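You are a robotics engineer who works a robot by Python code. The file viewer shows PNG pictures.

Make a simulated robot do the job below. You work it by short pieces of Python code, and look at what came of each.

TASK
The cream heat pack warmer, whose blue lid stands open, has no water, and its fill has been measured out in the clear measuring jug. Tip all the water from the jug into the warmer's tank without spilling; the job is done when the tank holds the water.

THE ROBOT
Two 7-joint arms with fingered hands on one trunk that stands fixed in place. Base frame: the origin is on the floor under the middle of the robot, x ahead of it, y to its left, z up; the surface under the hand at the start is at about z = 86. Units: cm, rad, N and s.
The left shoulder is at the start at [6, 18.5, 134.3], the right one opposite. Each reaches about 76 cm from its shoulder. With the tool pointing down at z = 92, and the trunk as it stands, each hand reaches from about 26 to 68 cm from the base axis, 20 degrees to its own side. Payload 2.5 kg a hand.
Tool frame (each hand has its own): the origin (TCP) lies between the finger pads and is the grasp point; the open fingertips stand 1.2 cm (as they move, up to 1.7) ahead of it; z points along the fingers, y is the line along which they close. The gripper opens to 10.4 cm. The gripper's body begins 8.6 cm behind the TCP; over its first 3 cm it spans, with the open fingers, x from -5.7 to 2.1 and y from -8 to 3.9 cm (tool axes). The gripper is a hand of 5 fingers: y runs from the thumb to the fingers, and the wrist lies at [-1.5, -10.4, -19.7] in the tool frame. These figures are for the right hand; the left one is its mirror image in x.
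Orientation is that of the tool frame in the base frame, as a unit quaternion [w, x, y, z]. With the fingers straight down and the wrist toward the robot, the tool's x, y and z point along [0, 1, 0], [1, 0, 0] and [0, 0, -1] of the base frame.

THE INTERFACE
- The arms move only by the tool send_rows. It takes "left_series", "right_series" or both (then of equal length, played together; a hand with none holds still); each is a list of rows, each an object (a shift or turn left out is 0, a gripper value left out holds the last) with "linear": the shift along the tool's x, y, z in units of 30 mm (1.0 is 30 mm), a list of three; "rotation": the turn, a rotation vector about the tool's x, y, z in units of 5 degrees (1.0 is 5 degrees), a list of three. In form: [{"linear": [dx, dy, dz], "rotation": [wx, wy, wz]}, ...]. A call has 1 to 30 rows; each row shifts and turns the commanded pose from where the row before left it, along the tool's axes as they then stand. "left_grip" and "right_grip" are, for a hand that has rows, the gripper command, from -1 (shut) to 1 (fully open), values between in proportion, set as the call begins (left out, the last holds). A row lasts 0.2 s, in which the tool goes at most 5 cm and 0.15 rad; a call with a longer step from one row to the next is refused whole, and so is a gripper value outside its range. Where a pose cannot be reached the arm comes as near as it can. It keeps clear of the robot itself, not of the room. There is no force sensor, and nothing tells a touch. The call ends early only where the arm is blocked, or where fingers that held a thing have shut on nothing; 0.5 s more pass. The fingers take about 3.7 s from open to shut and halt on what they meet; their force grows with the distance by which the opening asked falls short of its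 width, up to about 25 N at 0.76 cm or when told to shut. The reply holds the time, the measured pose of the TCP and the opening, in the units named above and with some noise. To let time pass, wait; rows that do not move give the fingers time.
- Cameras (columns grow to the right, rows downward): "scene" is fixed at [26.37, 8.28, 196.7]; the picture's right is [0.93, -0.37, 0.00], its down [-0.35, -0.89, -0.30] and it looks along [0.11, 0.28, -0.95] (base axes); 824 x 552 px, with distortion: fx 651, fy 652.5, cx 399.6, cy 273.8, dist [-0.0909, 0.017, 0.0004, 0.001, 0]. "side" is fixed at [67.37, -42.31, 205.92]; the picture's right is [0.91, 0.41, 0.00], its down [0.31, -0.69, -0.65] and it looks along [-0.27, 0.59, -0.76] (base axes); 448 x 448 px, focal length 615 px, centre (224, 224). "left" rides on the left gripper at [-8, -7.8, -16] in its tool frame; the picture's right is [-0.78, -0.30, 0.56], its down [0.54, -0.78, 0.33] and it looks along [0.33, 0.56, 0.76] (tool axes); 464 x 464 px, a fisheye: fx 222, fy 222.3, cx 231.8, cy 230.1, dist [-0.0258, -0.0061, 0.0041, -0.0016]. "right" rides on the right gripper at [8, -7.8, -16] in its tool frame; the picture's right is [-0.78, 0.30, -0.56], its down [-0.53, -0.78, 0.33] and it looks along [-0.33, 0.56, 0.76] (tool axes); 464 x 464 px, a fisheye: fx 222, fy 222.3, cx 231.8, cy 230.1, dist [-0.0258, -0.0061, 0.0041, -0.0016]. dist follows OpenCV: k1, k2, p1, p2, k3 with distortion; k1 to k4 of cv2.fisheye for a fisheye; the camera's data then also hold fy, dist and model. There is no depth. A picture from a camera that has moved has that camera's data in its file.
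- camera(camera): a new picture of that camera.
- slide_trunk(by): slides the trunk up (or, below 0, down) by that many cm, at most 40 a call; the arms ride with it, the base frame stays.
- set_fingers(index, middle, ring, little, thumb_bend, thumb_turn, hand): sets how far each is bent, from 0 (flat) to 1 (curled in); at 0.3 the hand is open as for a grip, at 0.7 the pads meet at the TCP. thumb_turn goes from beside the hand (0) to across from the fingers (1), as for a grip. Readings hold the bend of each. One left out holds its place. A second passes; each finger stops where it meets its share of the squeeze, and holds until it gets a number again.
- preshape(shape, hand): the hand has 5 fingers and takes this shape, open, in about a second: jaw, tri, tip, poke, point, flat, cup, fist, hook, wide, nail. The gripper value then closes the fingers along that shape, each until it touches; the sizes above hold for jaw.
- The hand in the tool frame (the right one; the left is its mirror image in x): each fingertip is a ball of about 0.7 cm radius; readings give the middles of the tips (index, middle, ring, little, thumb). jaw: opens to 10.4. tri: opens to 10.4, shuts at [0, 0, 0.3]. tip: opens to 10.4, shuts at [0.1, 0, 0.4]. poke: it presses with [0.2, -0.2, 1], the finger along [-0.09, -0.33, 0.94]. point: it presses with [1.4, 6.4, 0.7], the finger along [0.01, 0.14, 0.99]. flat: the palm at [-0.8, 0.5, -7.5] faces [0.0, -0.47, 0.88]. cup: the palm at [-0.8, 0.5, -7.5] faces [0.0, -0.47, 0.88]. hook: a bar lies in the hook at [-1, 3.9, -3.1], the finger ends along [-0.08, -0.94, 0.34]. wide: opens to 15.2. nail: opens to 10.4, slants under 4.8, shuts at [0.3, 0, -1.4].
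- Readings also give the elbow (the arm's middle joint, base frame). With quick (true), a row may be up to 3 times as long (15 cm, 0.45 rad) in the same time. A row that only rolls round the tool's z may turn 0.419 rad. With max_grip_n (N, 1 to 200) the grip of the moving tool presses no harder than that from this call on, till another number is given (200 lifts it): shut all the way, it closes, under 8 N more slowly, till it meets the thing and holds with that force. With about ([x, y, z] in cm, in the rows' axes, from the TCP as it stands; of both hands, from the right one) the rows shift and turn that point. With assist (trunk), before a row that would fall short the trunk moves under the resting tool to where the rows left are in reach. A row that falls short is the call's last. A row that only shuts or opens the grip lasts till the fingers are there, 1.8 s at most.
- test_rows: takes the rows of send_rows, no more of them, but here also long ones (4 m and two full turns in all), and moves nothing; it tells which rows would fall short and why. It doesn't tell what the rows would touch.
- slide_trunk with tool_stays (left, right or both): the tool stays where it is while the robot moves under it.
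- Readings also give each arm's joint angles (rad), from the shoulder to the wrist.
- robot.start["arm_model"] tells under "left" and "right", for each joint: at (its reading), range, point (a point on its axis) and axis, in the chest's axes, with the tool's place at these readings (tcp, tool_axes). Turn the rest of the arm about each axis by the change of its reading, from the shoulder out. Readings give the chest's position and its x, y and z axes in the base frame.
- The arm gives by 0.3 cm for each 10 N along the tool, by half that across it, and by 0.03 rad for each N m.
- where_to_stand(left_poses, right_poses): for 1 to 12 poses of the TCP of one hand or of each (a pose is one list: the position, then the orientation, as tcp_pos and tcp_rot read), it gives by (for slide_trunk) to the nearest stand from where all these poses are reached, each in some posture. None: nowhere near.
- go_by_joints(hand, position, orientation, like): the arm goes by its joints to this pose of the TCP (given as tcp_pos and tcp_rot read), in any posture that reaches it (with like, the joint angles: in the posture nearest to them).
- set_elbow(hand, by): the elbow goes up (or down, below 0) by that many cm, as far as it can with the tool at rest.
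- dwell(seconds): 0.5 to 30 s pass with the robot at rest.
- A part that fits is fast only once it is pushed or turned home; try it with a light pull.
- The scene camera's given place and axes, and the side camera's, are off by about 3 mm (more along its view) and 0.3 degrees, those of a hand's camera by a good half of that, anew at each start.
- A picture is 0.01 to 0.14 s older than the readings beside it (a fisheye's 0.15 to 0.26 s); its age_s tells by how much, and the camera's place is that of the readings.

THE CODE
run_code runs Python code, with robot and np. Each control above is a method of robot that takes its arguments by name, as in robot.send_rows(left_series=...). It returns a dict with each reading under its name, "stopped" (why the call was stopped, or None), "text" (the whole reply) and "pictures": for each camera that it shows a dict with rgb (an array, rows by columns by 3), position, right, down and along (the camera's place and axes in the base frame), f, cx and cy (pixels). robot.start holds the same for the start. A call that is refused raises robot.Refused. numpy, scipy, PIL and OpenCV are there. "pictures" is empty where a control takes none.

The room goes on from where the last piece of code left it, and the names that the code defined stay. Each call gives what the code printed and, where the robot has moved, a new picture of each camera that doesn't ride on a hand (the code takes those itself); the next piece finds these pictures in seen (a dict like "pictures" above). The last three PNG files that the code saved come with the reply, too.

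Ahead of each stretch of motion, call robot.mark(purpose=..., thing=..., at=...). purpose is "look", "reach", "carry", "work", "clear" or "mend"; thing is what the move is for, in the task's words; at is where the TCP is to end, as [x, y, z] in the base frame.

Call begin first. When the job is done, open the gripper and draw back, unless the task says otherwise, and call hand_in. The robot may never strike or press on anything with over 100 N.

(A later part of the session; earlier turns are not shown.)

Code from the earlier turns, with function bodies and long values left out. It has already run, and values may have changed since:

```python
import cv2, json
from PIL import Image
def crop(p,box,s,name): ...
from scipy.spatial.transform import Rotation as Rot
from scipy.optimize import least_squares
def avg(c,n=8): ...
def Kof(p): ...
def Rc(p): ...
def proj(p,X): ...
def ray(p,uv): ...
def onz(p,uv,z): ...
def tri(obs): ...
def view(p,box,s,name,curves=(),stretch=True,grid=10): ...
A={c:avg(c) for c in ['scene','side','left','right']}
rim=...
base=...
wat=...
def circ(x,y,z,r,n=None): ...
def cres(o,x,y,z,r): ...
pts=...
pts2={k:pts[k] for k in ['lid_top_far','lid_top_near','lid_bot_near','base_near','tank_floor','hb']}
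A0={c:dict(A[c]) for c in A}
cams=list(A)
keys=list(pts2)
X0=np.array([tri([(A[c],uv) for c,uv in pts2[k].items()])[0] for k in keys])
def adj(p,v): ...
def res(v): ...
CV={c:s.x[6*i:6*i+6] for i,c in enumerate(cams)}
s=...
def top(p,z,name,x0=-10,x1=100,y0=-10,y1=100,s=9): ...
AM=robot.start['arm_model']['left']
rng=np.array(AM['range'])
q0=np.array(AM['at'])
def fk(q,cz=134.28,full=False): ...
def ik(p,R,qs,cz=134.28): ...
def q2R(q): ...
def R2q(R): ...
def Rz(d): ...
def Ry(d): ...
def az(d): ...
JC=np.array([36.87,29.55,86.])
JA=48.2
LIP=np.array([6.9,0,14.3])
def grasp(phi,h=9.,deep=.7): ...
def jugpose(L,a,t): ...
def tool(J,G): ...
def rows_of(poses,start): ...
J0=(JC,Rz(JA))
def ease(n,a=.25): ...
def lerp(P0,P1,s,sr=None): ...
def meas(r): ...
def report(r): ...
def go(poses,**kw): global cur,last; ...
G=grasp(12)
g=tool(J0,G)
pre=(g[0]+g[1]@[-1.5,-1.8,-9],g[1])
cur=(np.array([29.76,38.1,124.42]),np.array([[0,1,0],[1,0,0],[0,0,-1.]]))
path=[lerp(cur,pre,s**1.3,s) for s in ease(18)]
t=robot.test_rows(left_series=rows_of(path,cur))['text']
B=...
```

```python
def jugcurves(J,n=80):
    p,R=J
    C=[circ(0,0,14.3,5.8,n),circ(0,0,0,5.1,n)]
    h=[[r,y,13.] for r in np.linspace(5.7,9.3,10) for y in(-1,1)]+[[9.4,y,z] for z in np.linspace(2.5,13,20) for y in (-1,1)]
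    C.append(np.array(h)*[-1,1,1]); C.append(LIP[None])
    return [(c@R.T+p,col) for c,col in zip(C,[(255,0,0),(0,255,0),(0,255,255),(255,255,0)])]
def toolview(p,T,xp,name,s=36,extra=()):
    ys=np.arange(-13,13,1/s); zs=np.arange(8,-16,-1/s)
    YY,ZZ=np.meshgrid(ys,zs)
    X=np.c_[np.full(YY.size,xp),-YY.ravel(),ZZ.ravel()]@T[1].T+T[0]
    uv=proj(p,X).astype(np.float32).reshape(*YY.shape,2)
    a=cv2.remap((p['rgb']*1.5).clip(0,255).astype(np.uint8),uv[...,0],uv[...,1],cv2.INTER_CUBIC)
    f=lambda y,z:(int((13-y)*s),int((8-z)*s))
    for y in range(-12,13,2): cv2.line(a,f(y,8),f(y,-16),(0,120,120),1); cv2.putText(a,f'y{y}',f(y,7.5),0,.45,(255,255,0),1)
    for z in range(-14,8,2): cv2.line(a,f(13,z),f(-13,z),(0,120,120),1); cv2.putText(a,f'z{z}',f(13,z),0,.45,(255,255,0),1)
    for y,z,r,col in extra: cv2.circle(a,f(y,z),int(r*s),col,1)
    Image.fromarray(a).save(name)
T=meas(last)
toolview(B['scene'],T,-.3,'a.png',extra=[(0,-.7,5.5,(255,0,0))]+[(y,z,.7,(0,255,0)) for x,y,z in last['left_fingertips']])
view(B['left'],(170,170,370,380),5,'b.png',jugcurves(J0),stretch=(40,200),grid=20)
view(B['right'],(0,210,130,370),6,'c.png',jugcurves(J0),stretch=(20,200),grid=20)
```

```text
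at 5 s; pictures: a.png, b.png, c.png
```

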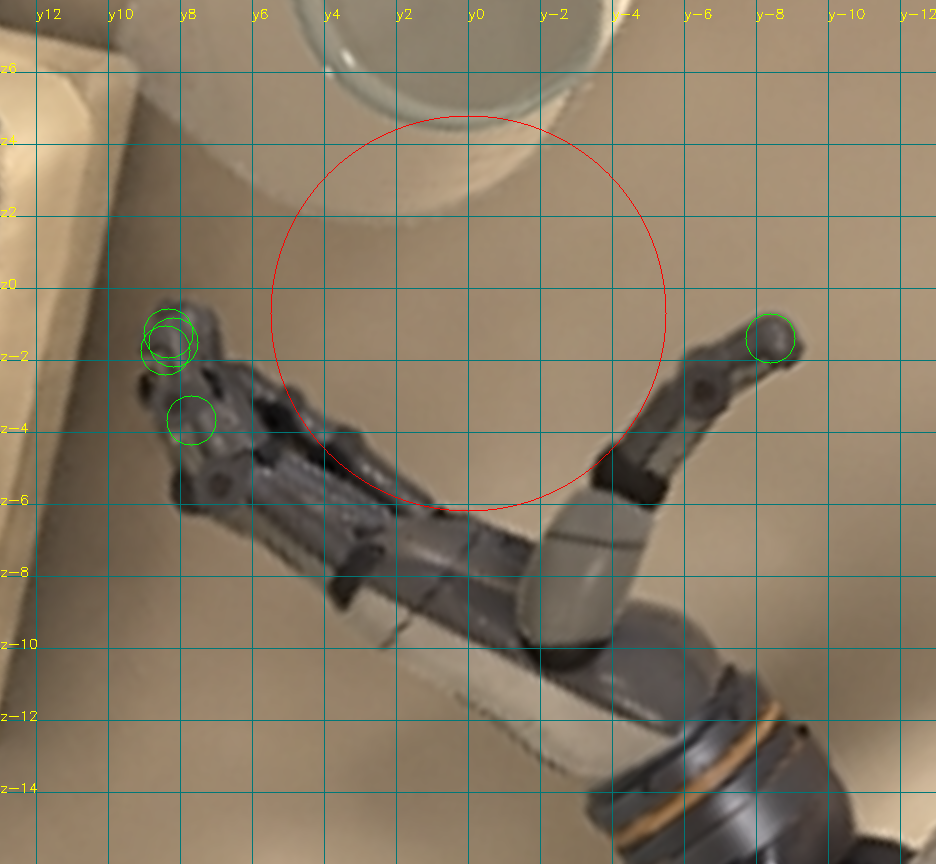

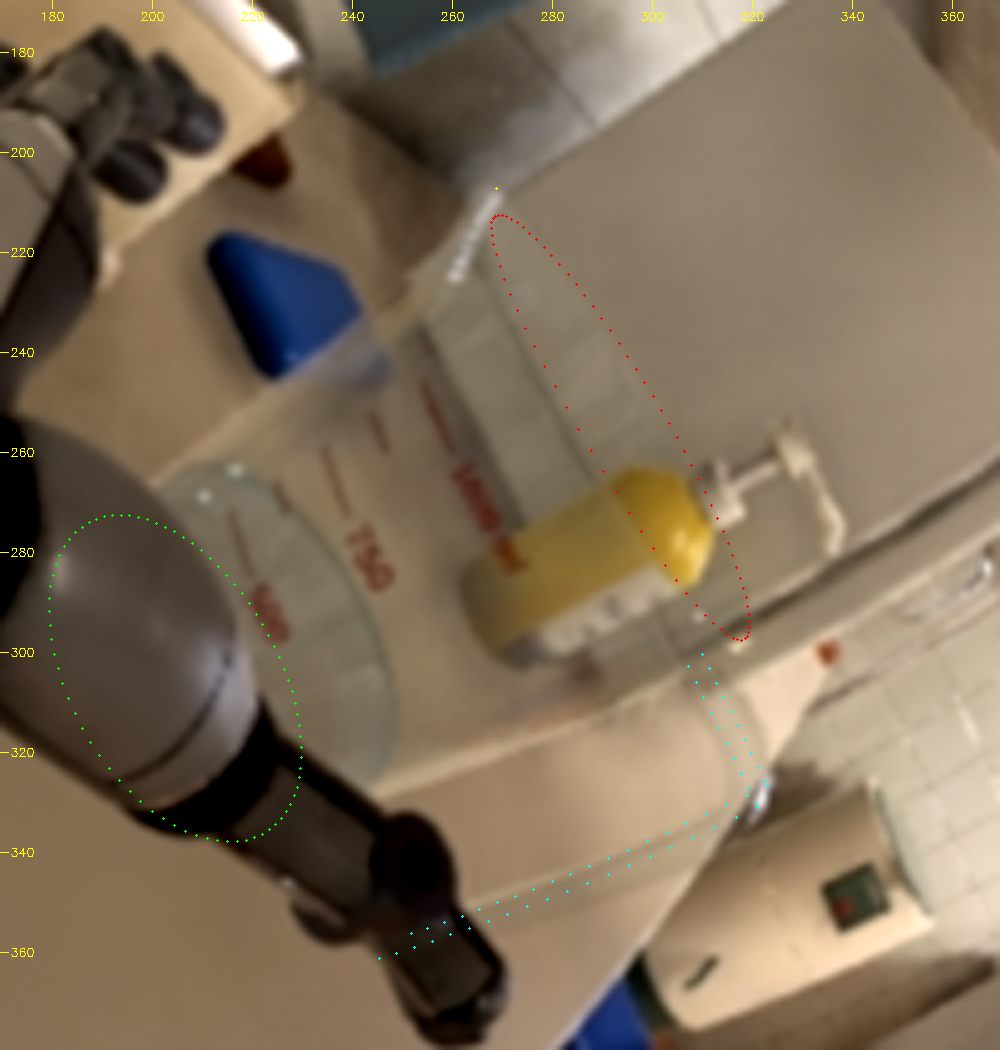

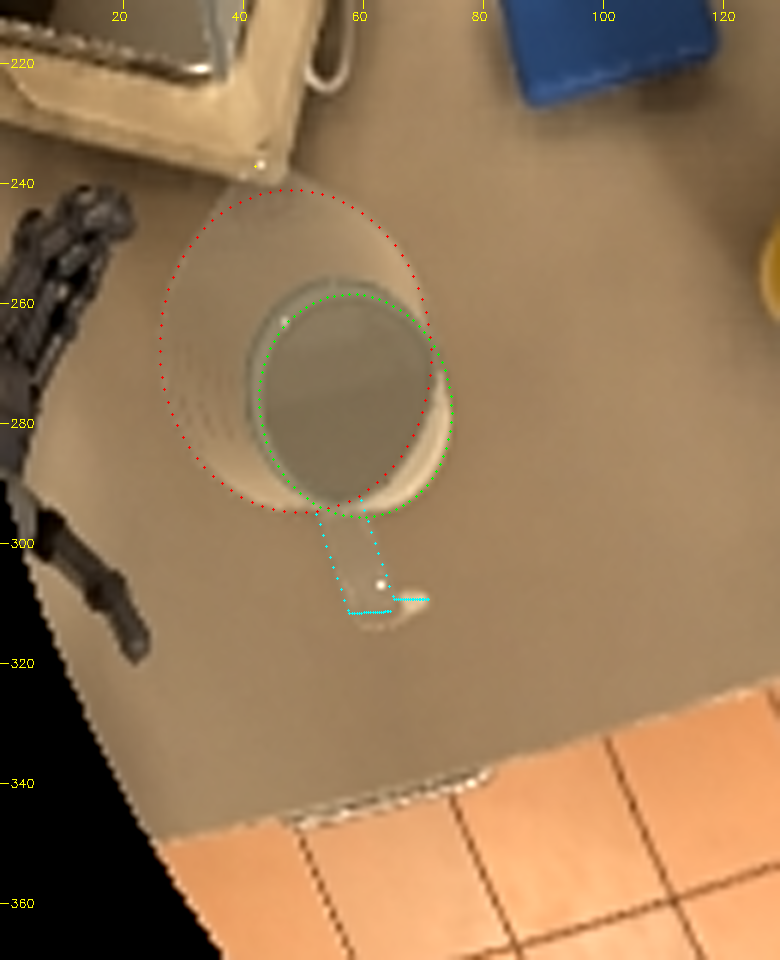

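```python
T0=meas(robot.start)
toolview(A0['left'],T0,0,'a.png',s=26,extra=[(1,-.7,5.5,(255,0,0))]+[(y,z,.7,(0,255,0)) for x,y,z in robot.start['left_fingertips']])
toolview(B['left'],T,0,'b.png',s=26,extra=[(1,-.7,5.5,(255,0,0))]+[(y,z,.7,(0,255,0)) for x,y,z in last['left_fingertips']])
Image.fromarray(np.hstack([np.array(Image.open('a.png')),np.array(Image.open('b.png'))])).save('a.png')
toolview(B['right'],T,0,'b.png',s=26,extra=[(1,-.7,5.5,(255,0,0))]+[(y,z,.7,(0,255,0)) for x,y,z in last['left_fingertips']])
toolview(B['scene'],T,4.7,'c.png',s=26,extra=[(1,-.7,5.3,(255,0,0))]+[(y,z,.7,(0,255,0)) for x,y,z in last['left_fingertips']])
```

```text
at 5 s; pictures: a.png, b.png, c.png
```

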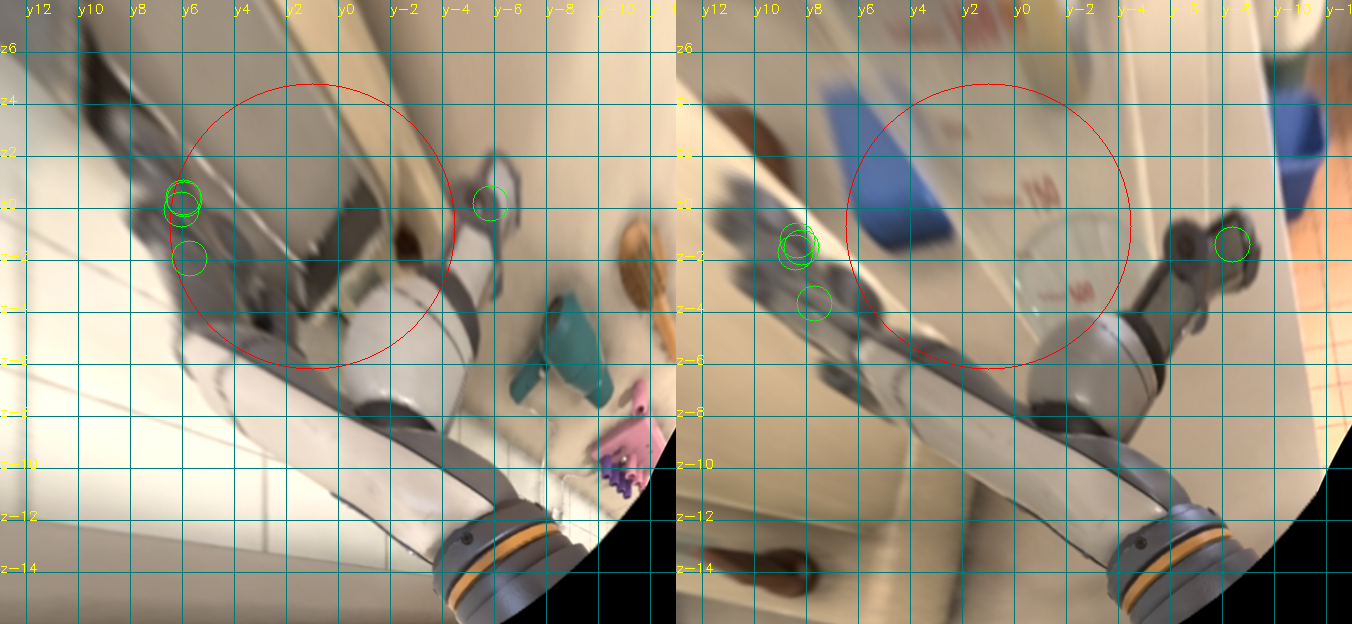

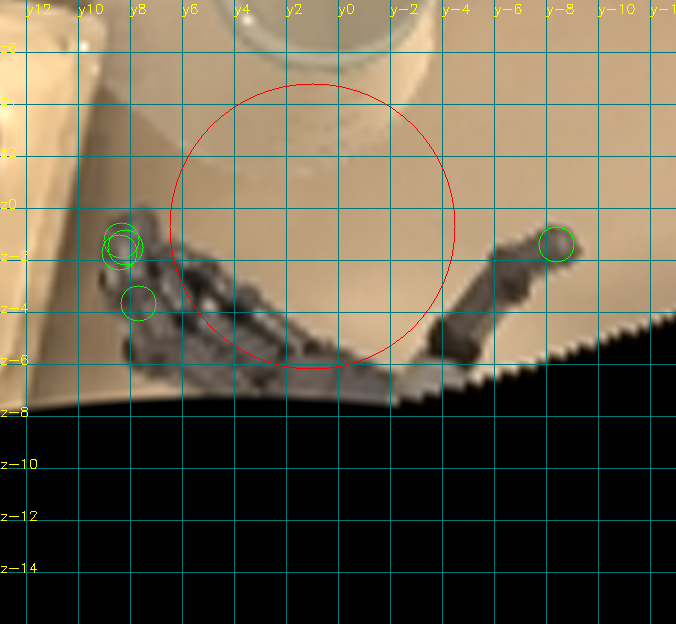

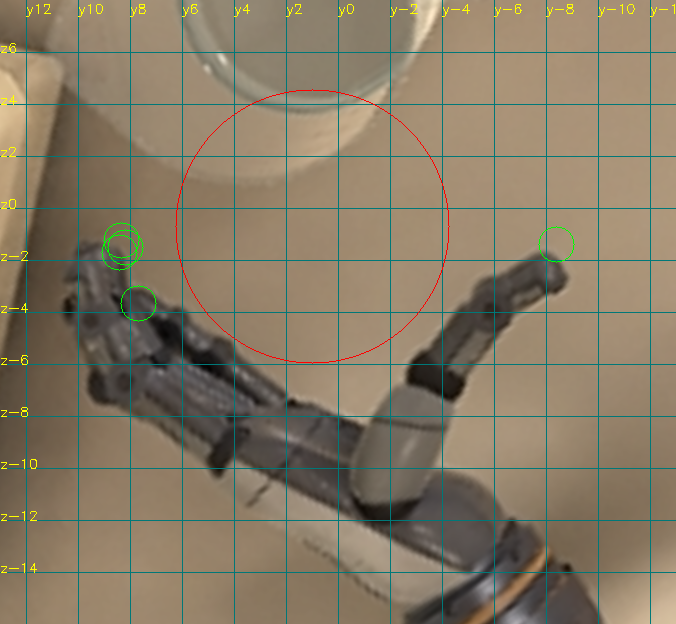

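```python
def grasp2(phi,h,cy,cz):
    y=az(-phi);z=az(-phi-90);x=np.cross(y,z)
    return np.array([0,0,h])-cy*y-cz*z,np.c_[x,y,z]
G=grasp2(12,8.4,1.0,-.6); g=tool(J0,G); print(g[0])
path=[]
for s in ease(9,.35):
    p,R=lerp(cur,g,s); p[2]=cur[0][2]+(g[0][2]-cur[0][2])*(1-(1-s)**2); path.append((p,R))
robot.mark(purpose='reach',thing='clear measuring jug',at=[float(v) for v in g[0]])
go(path)
def look(n=6):
    B={c:avg(c,n) for c in ['scene','side','left','right']}
    for c in ['scene','side','right']: B[c]=adj(B[c],CV[c])
    return B
C=look()
view(C['scene'],(300,240,480,400),6,'a.png',jugcurves(J0),stretch=(10,200),grid=20)
view(C['left'],(0,0,464,464),2,'b.png',jugcurves(J0),stretch=False,grid=40)
view(C['right'],(0,210,130,370),6,'c.png',jugcurves(J0),stretch=(20,200),grid=20)
```

```text
[36.41740309 28.47521815 94.4       ]
stopped None t 7.0
left_tcp_pos [36.47, 28.41, 94.37]
left_tcp_rot [0.63, 0.32, 0.632, -0.319]
left_gripper_width 15.19
left_bend [0.14, 0.16, 0.13, 0.0, 0.0, 1.0]
left_fingertips [[-0.56, 8.18, -1.51], [1.13, 8.31, -1.26], [2.81, 8.39, -1.73], [4.53, 7.69, -3.68], [0.0, -8.41, -1.41]]
left_joint angles [-0.068, -0.026, 1.007, 1.129, 1.737, -1.353, -0.513]
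left_elbow [5.2, 19.5, 107.33]
chest position [-0.07, -0.03, 134.25]
err [ 0.05 -0.07 -0.03] [0.15 0.11 0.09]
at 7 s; pictures: scene, side, a.png, b.png, c.png
```

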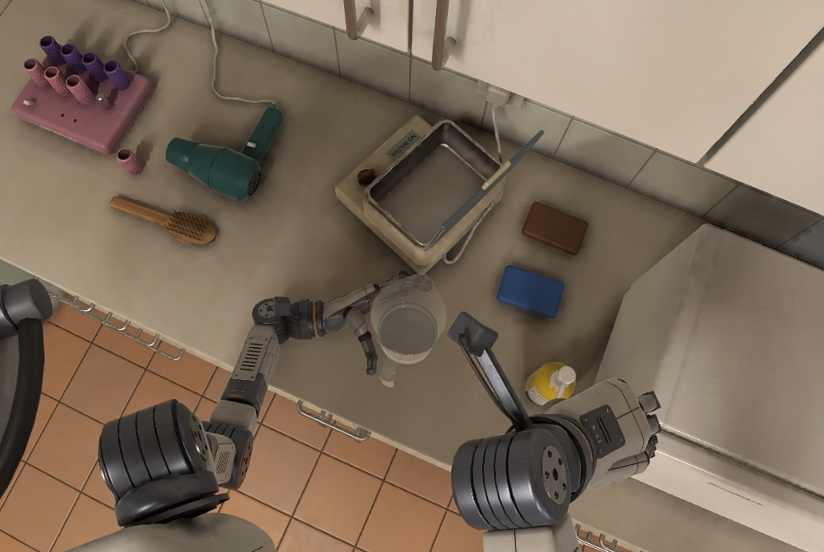

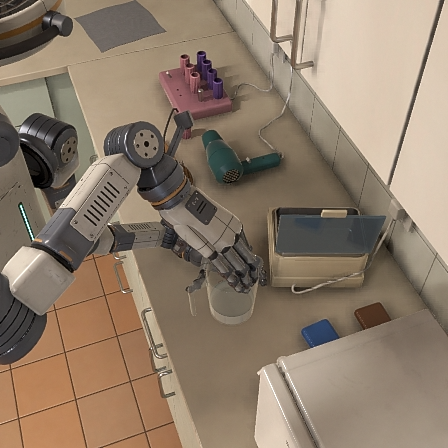

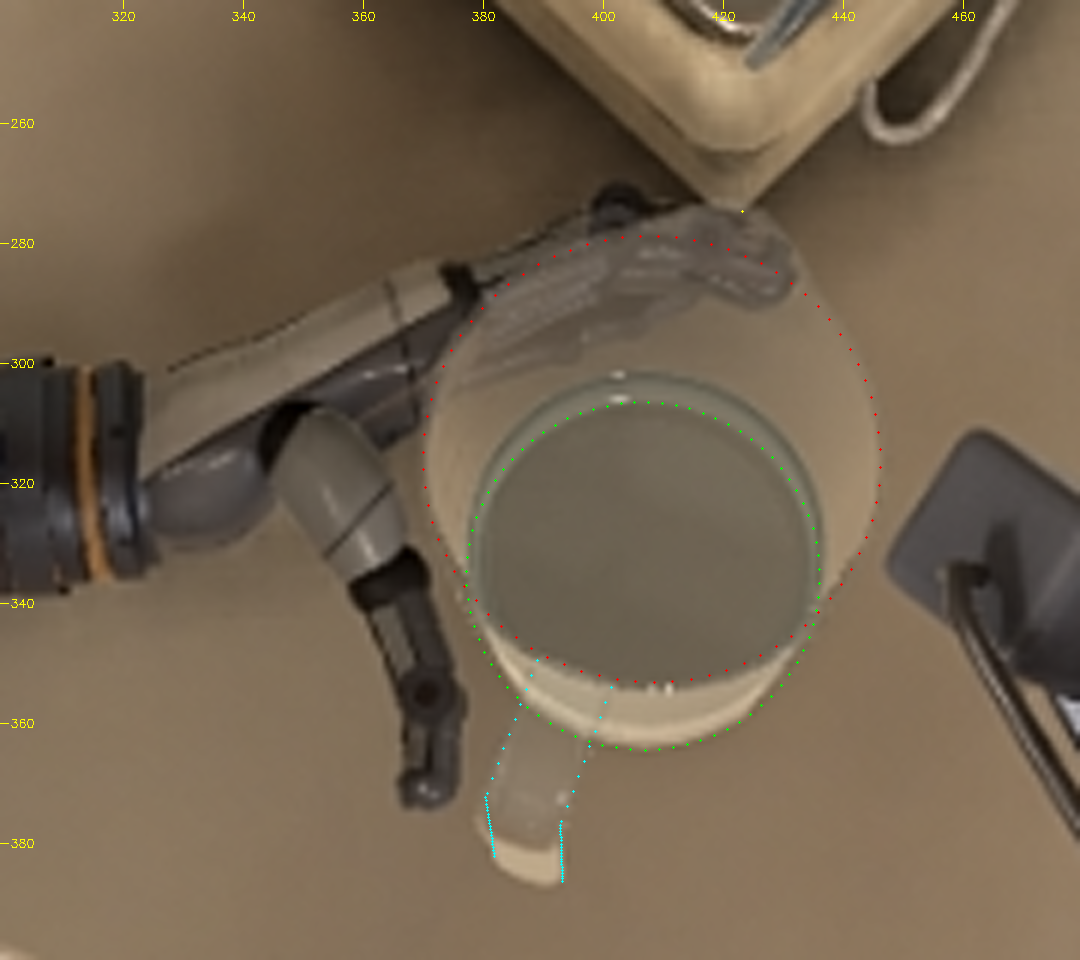

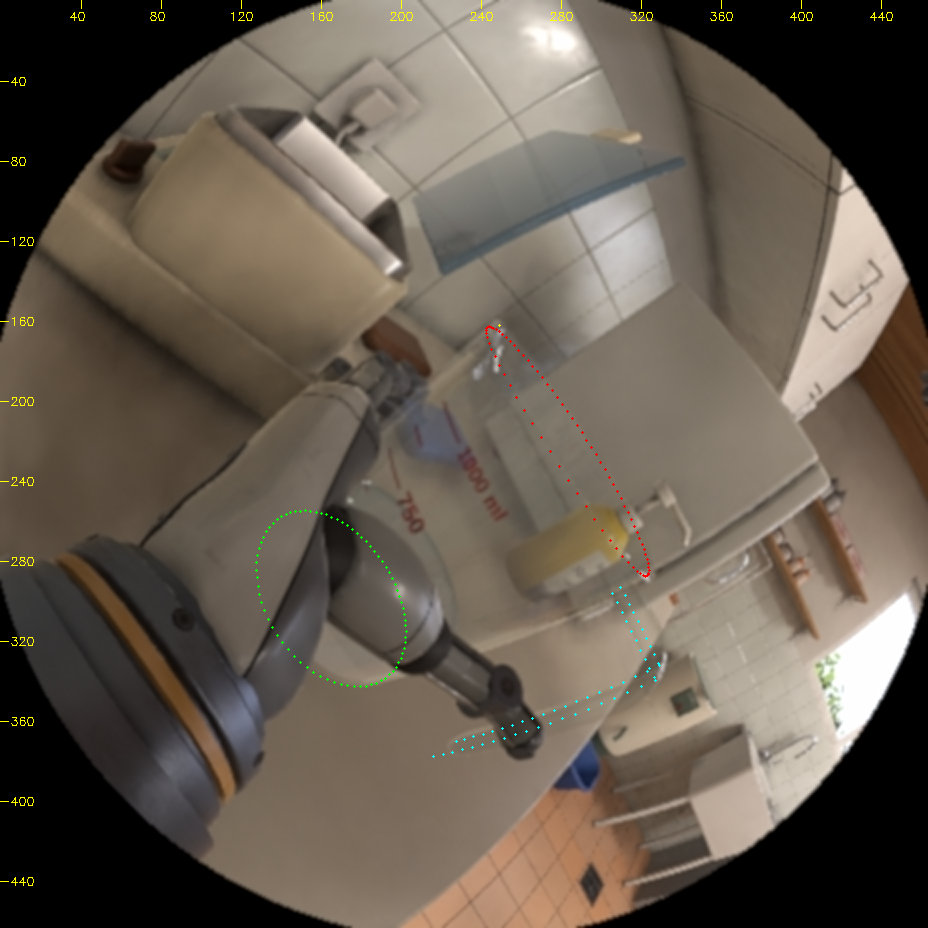

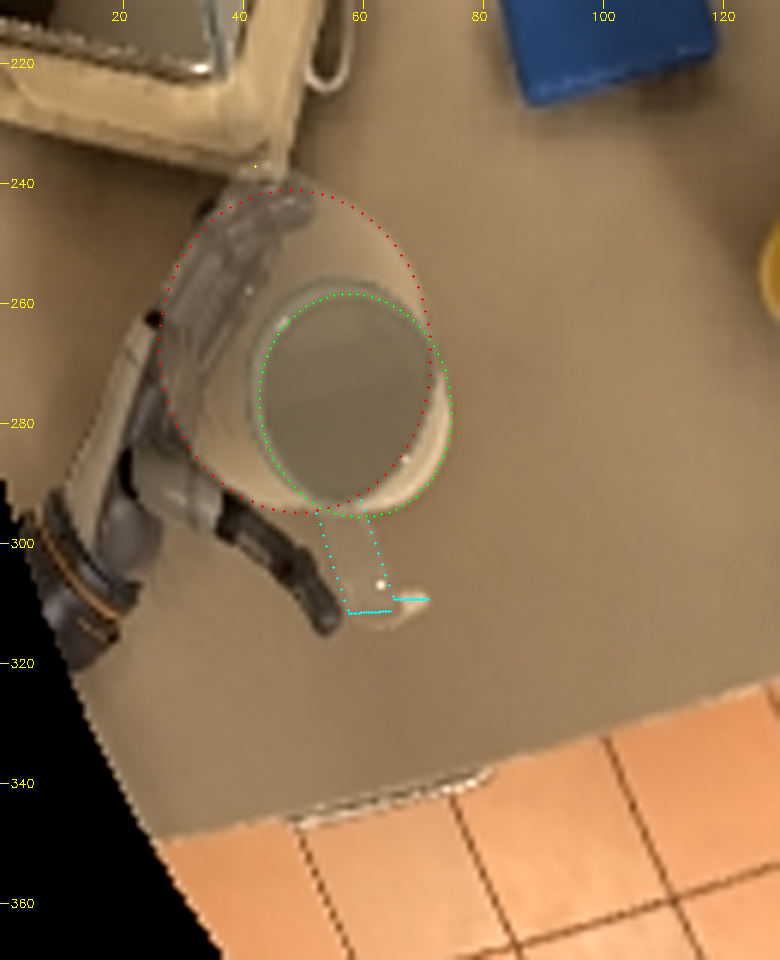

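```python
T=meas(last)
toolview(C['scene'],T,0,'a.png',extra=[(1,-.6,5.5,(255,0,0)),(-7.25,-.5,.7,(0,255,255)),(-5.9,.2,.7,(0,255,255))]+[(y,z,.7,(0,255,0)) for x,y,z in last['left_fingertips']])
for uv,z in [((382,383.5),88.4),((393,386.5),88.4),((378.8,376.5),98.3),((392.5,381),98.3)]:
    print(((onz(A['scene'],uv,z)-T[0])@T[1]).round(2))
view(A['side'],(180,270,220,325),18,'b.png',jugcurves(J0),stretch=(80,190))
view(C['left'],(200,280,350,400),7,'c.png',stretch=(50,170))
```

```text
[ 5.97 -8.56  0.41]
[ 5.96 -8.01  2.22]
[-3.93 -8.98  0.32]
[-3.94 -8.45  2.43]
at 7 s; pictures: a.png, b.png, c.png
```

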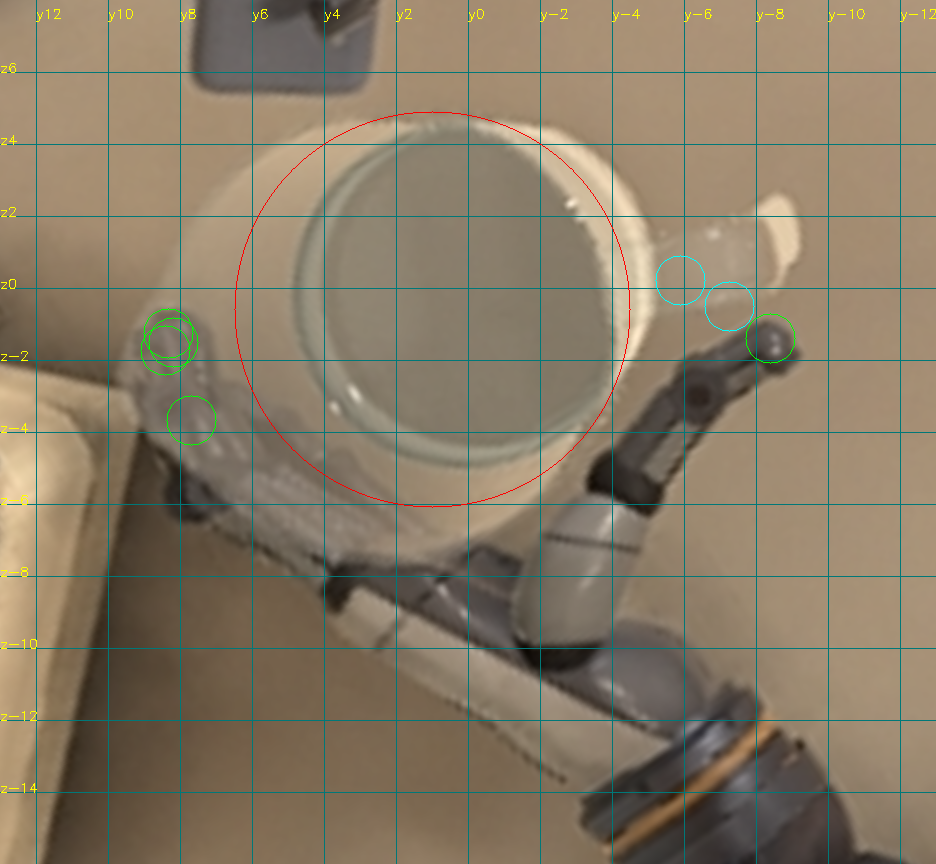

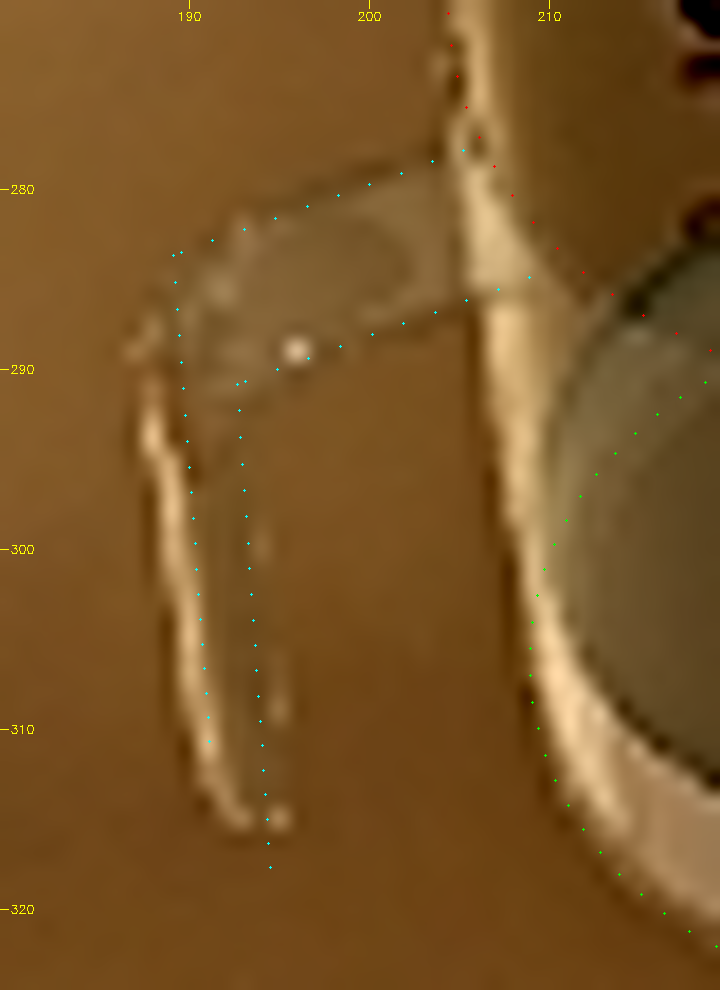

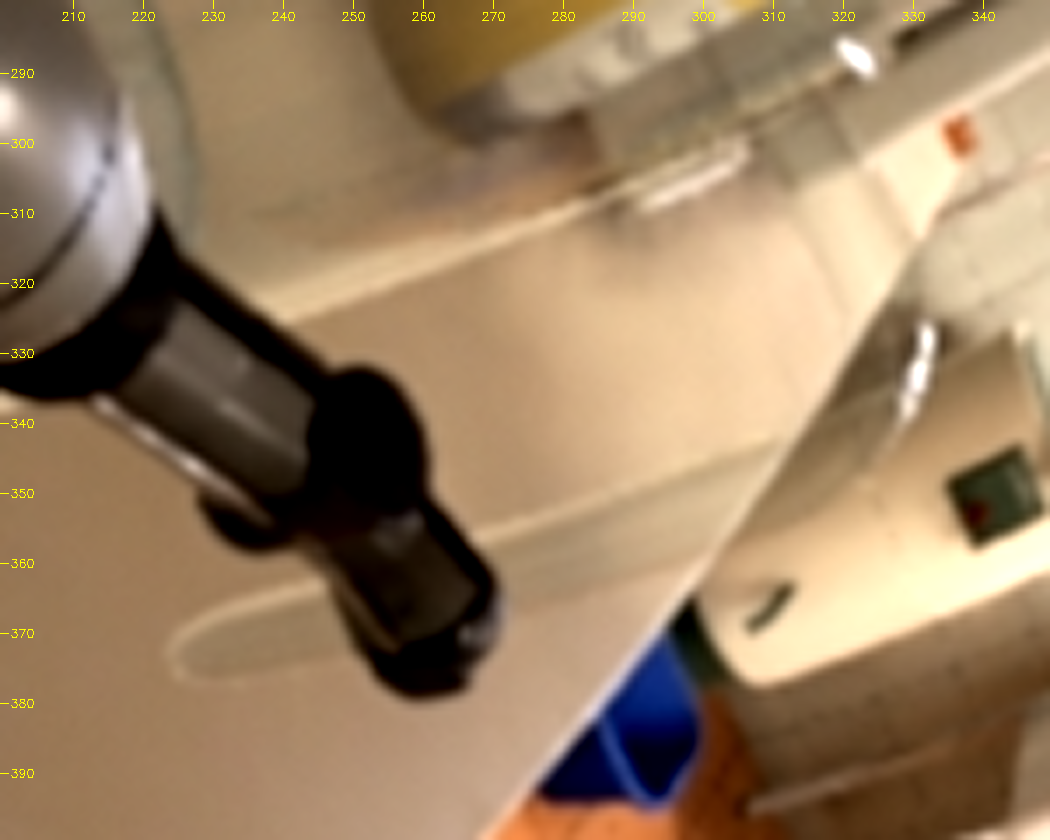

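```python
robot.mark(purpose='reach',thing='clear measuring jug',at=[float(v) for v in g[0]])
go([cur],left_grip=-1)
D=look()
r=robot.camera(camera='scene'); print(r['text'])
view(D['scene'],(300,240,480,400),6,'a.png',jugcurves(J0),stretch=(10,200),grid=20)
view(D['left'],(0,0,464,464),2,'b.png',jugcurves(J0),stretch=False,grid=40)
view(D['right'],(0,210,130,370),6,'c.png',jugcurves(J0),stretch=(20,200),grid=20)
```

```text
stopped None t 12.3
left_tcp_pos [36.32, 28.57, 94.42]
left_tcp_rot [0.63, 0.32, 0.632, -0.319]
left_gripper_width 13.18
left_bend [0.2, 0.24, 0.23, 0.15, 0.04, 1.0]
left_fingertips [[-0.57, 7.42, -0.92], [1.11, 7.14, -0.4], [2.85, 7.07, -0.69], [4.26, 6.78, -2.6], [-0.06, -6.32, -0.14]]
left_joint angles [-0.07, -0.026, 1.007, 1.131, 1.738, -1.354, -0.513]
left_elbow [5.2, 19.5, 107.33]
chest position [-0.08, -0.03, 134.25]
err [-0.1   0.09  0.02] [0.15 0.11 0.09]
taken
at 15 s; pictures: scene, side, a.png, b.png, c.png
```

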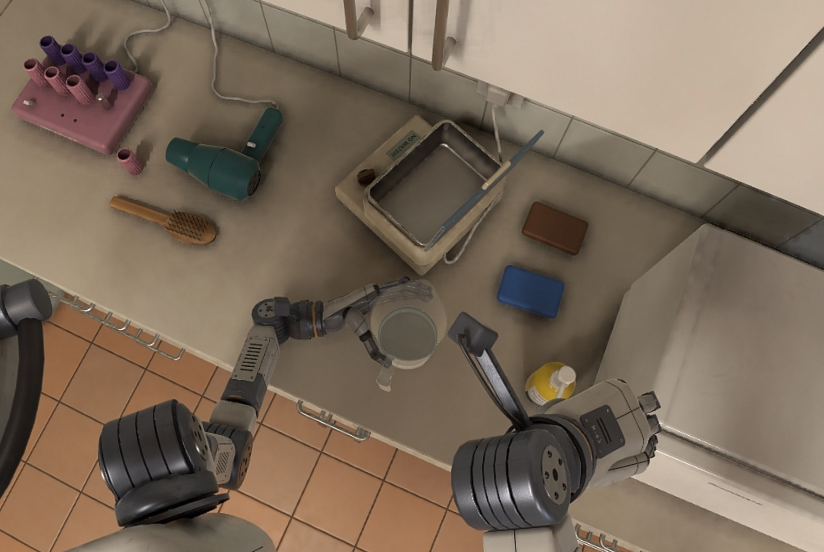

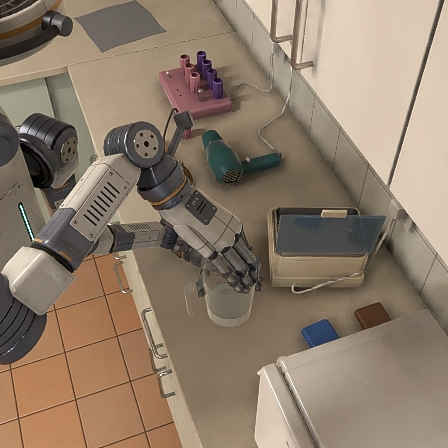

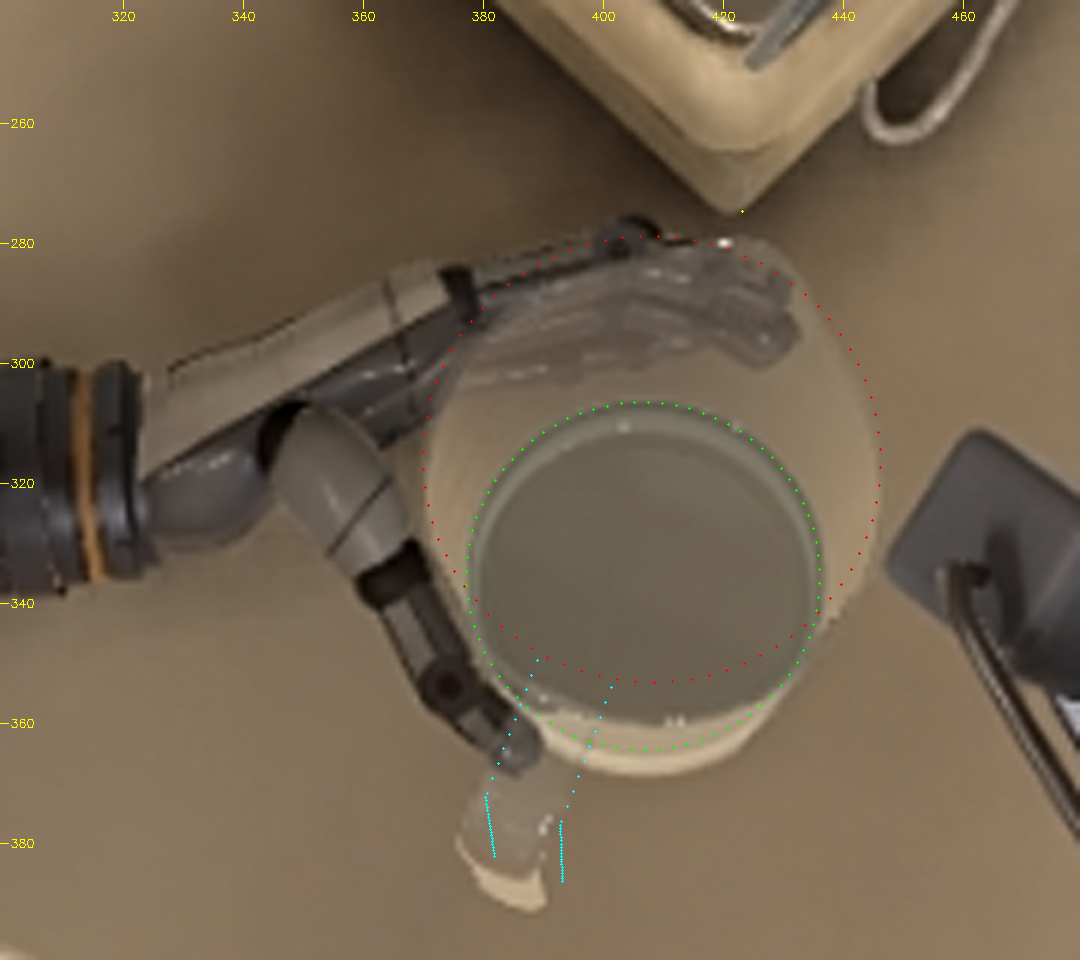

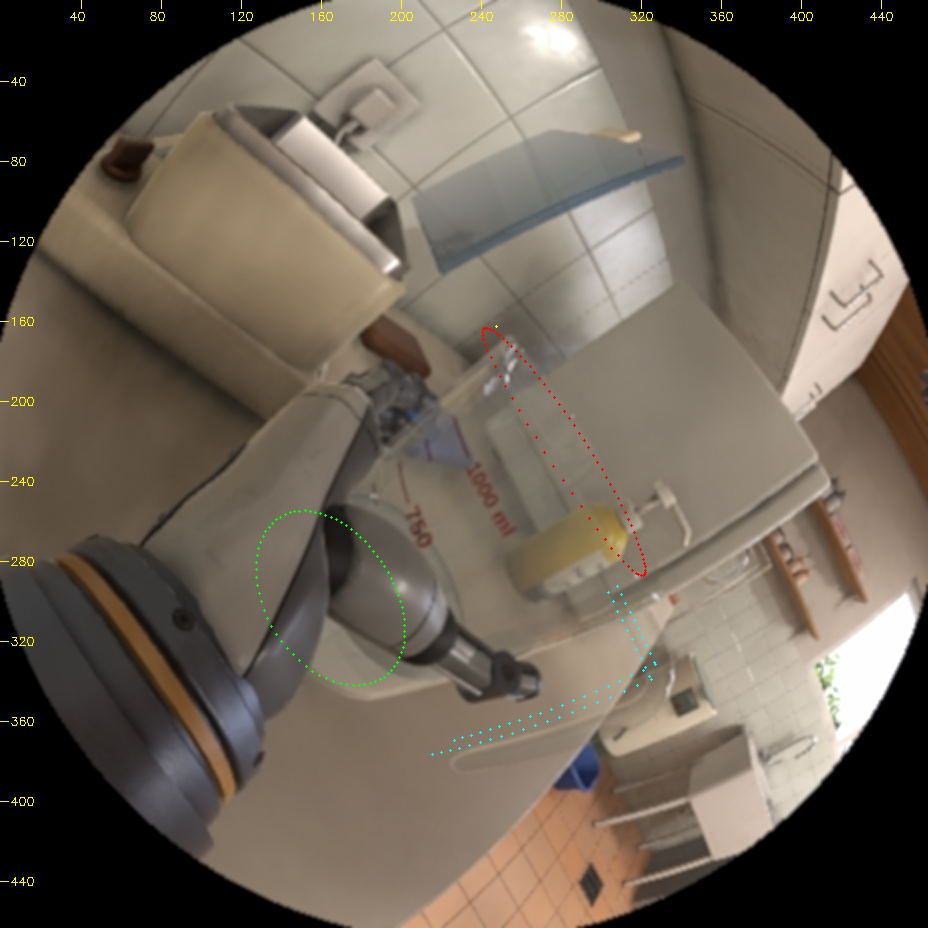

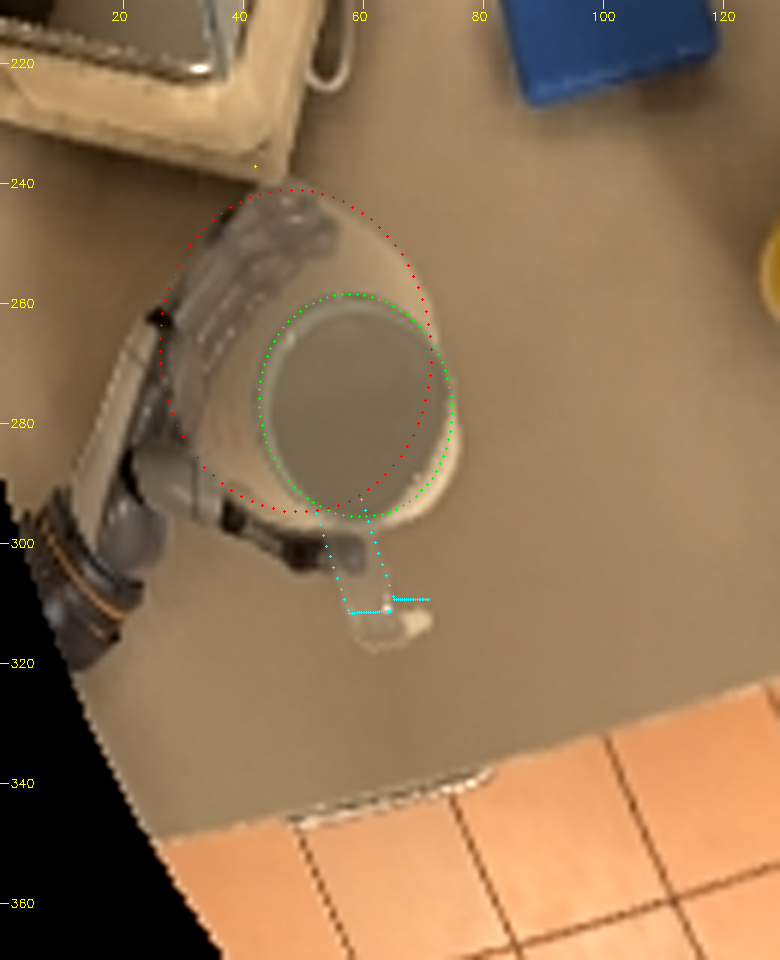

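```python
print({k:v for k,v in r.items() if k!='pictures'})
print(last['text'])
E=look()
print(robot.test_rows(left_series=[{'linear':[0,0,0]}])['text'])
T=meas(last)
toolview(E['scene'],T,0,'a.png',extra=[(.35,-.1,5.5,(255,0,0))]+[(y,z,.7,(0,255,0)) for x,y,z in last['left_fingertips']])
Image.fromarray(np.hstack([view(Q['left'],(140,140,350,400),4,None,stretch=(20,180),grid=20) for Q in (D,E)])).save('b.png')
toolview(E['right'],T,0,'c.png',extra=[(.35,-.1,5.5,(255,0,0))]+[(y,z,.7,(0,255,0)) for x,y,z in last['left_fingertips']])
```

```text
{'stopped': None, 'text': 'taken', 'taken': ''}
t: 12.3
left_tcp_pos: [36.32, 28.57, 94.42]
left_tcp_rot: [0.63, 0.32, 0.632, -0.319]
left_gripper_width: 13.18
left_shape: wide
left_bend: [0.2, 0.24, 0.23, 0.15, 0.04, 1.0]
left_fingertips: [[-0.57, 7.42, -0.92], [1.11, 7.14, -0.4], [2.85, 7.07, -0.69], [4.26, 6.78, -2.6], [-0.06, -6.32, -0.14]]
left_joint angles: [-0.07, -0.026, 1.007, 1.131, 1.738, -1.354, -0.513]
left_elbow: [5.2, 19.5, 107.33]
right_tcp_pos: [43.8, 6.98, 134.23]
right_tcp_rot: [0.0, 0.708, 0.706, 0.0]
right_gripper_width: 10.37
right_shape: jaw
right_bend: [0.3, 0.3, 0.3, 0.3, 0.3, 0.97]
right_fingertips: [[0.6, 5.78, 0.26], [-1.18, 5.92, 0.37], [-2.76, 5.92, -0.05], [-4.31, 5.71, -1.88], [0.03, -5.84, 0.19]]
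right_joint angles: [2.073, 0.11, -1.421, 1.51, -1.723, 1.695, -1.761]
right_elbow: [29.46, -19.58, 147.4]
left joints allow a turn about the tool's z of: [0.524, -2.618]
trunk travel left (down, up): [-73.8, 20.2]
chest position: [-0.08, -0.03, 134.25]
chest axes: [[1.0, 0.0, 0.0], [0.0, 1.0, 0.0], [0.0, 0.0, 1.0]]
every row is in reach
left fingertips at the last pose, as now bent (base frame): [[41.8, 33.4, 95.0], [41.8, 32.8, 93.3], [41.6, 33.0, 91.6], [40.2, 34.6, 90.1], [31.6, 24.9, 94.4]]
at 15 s; pictures: scene, side, a.png, b.png, c.png
```

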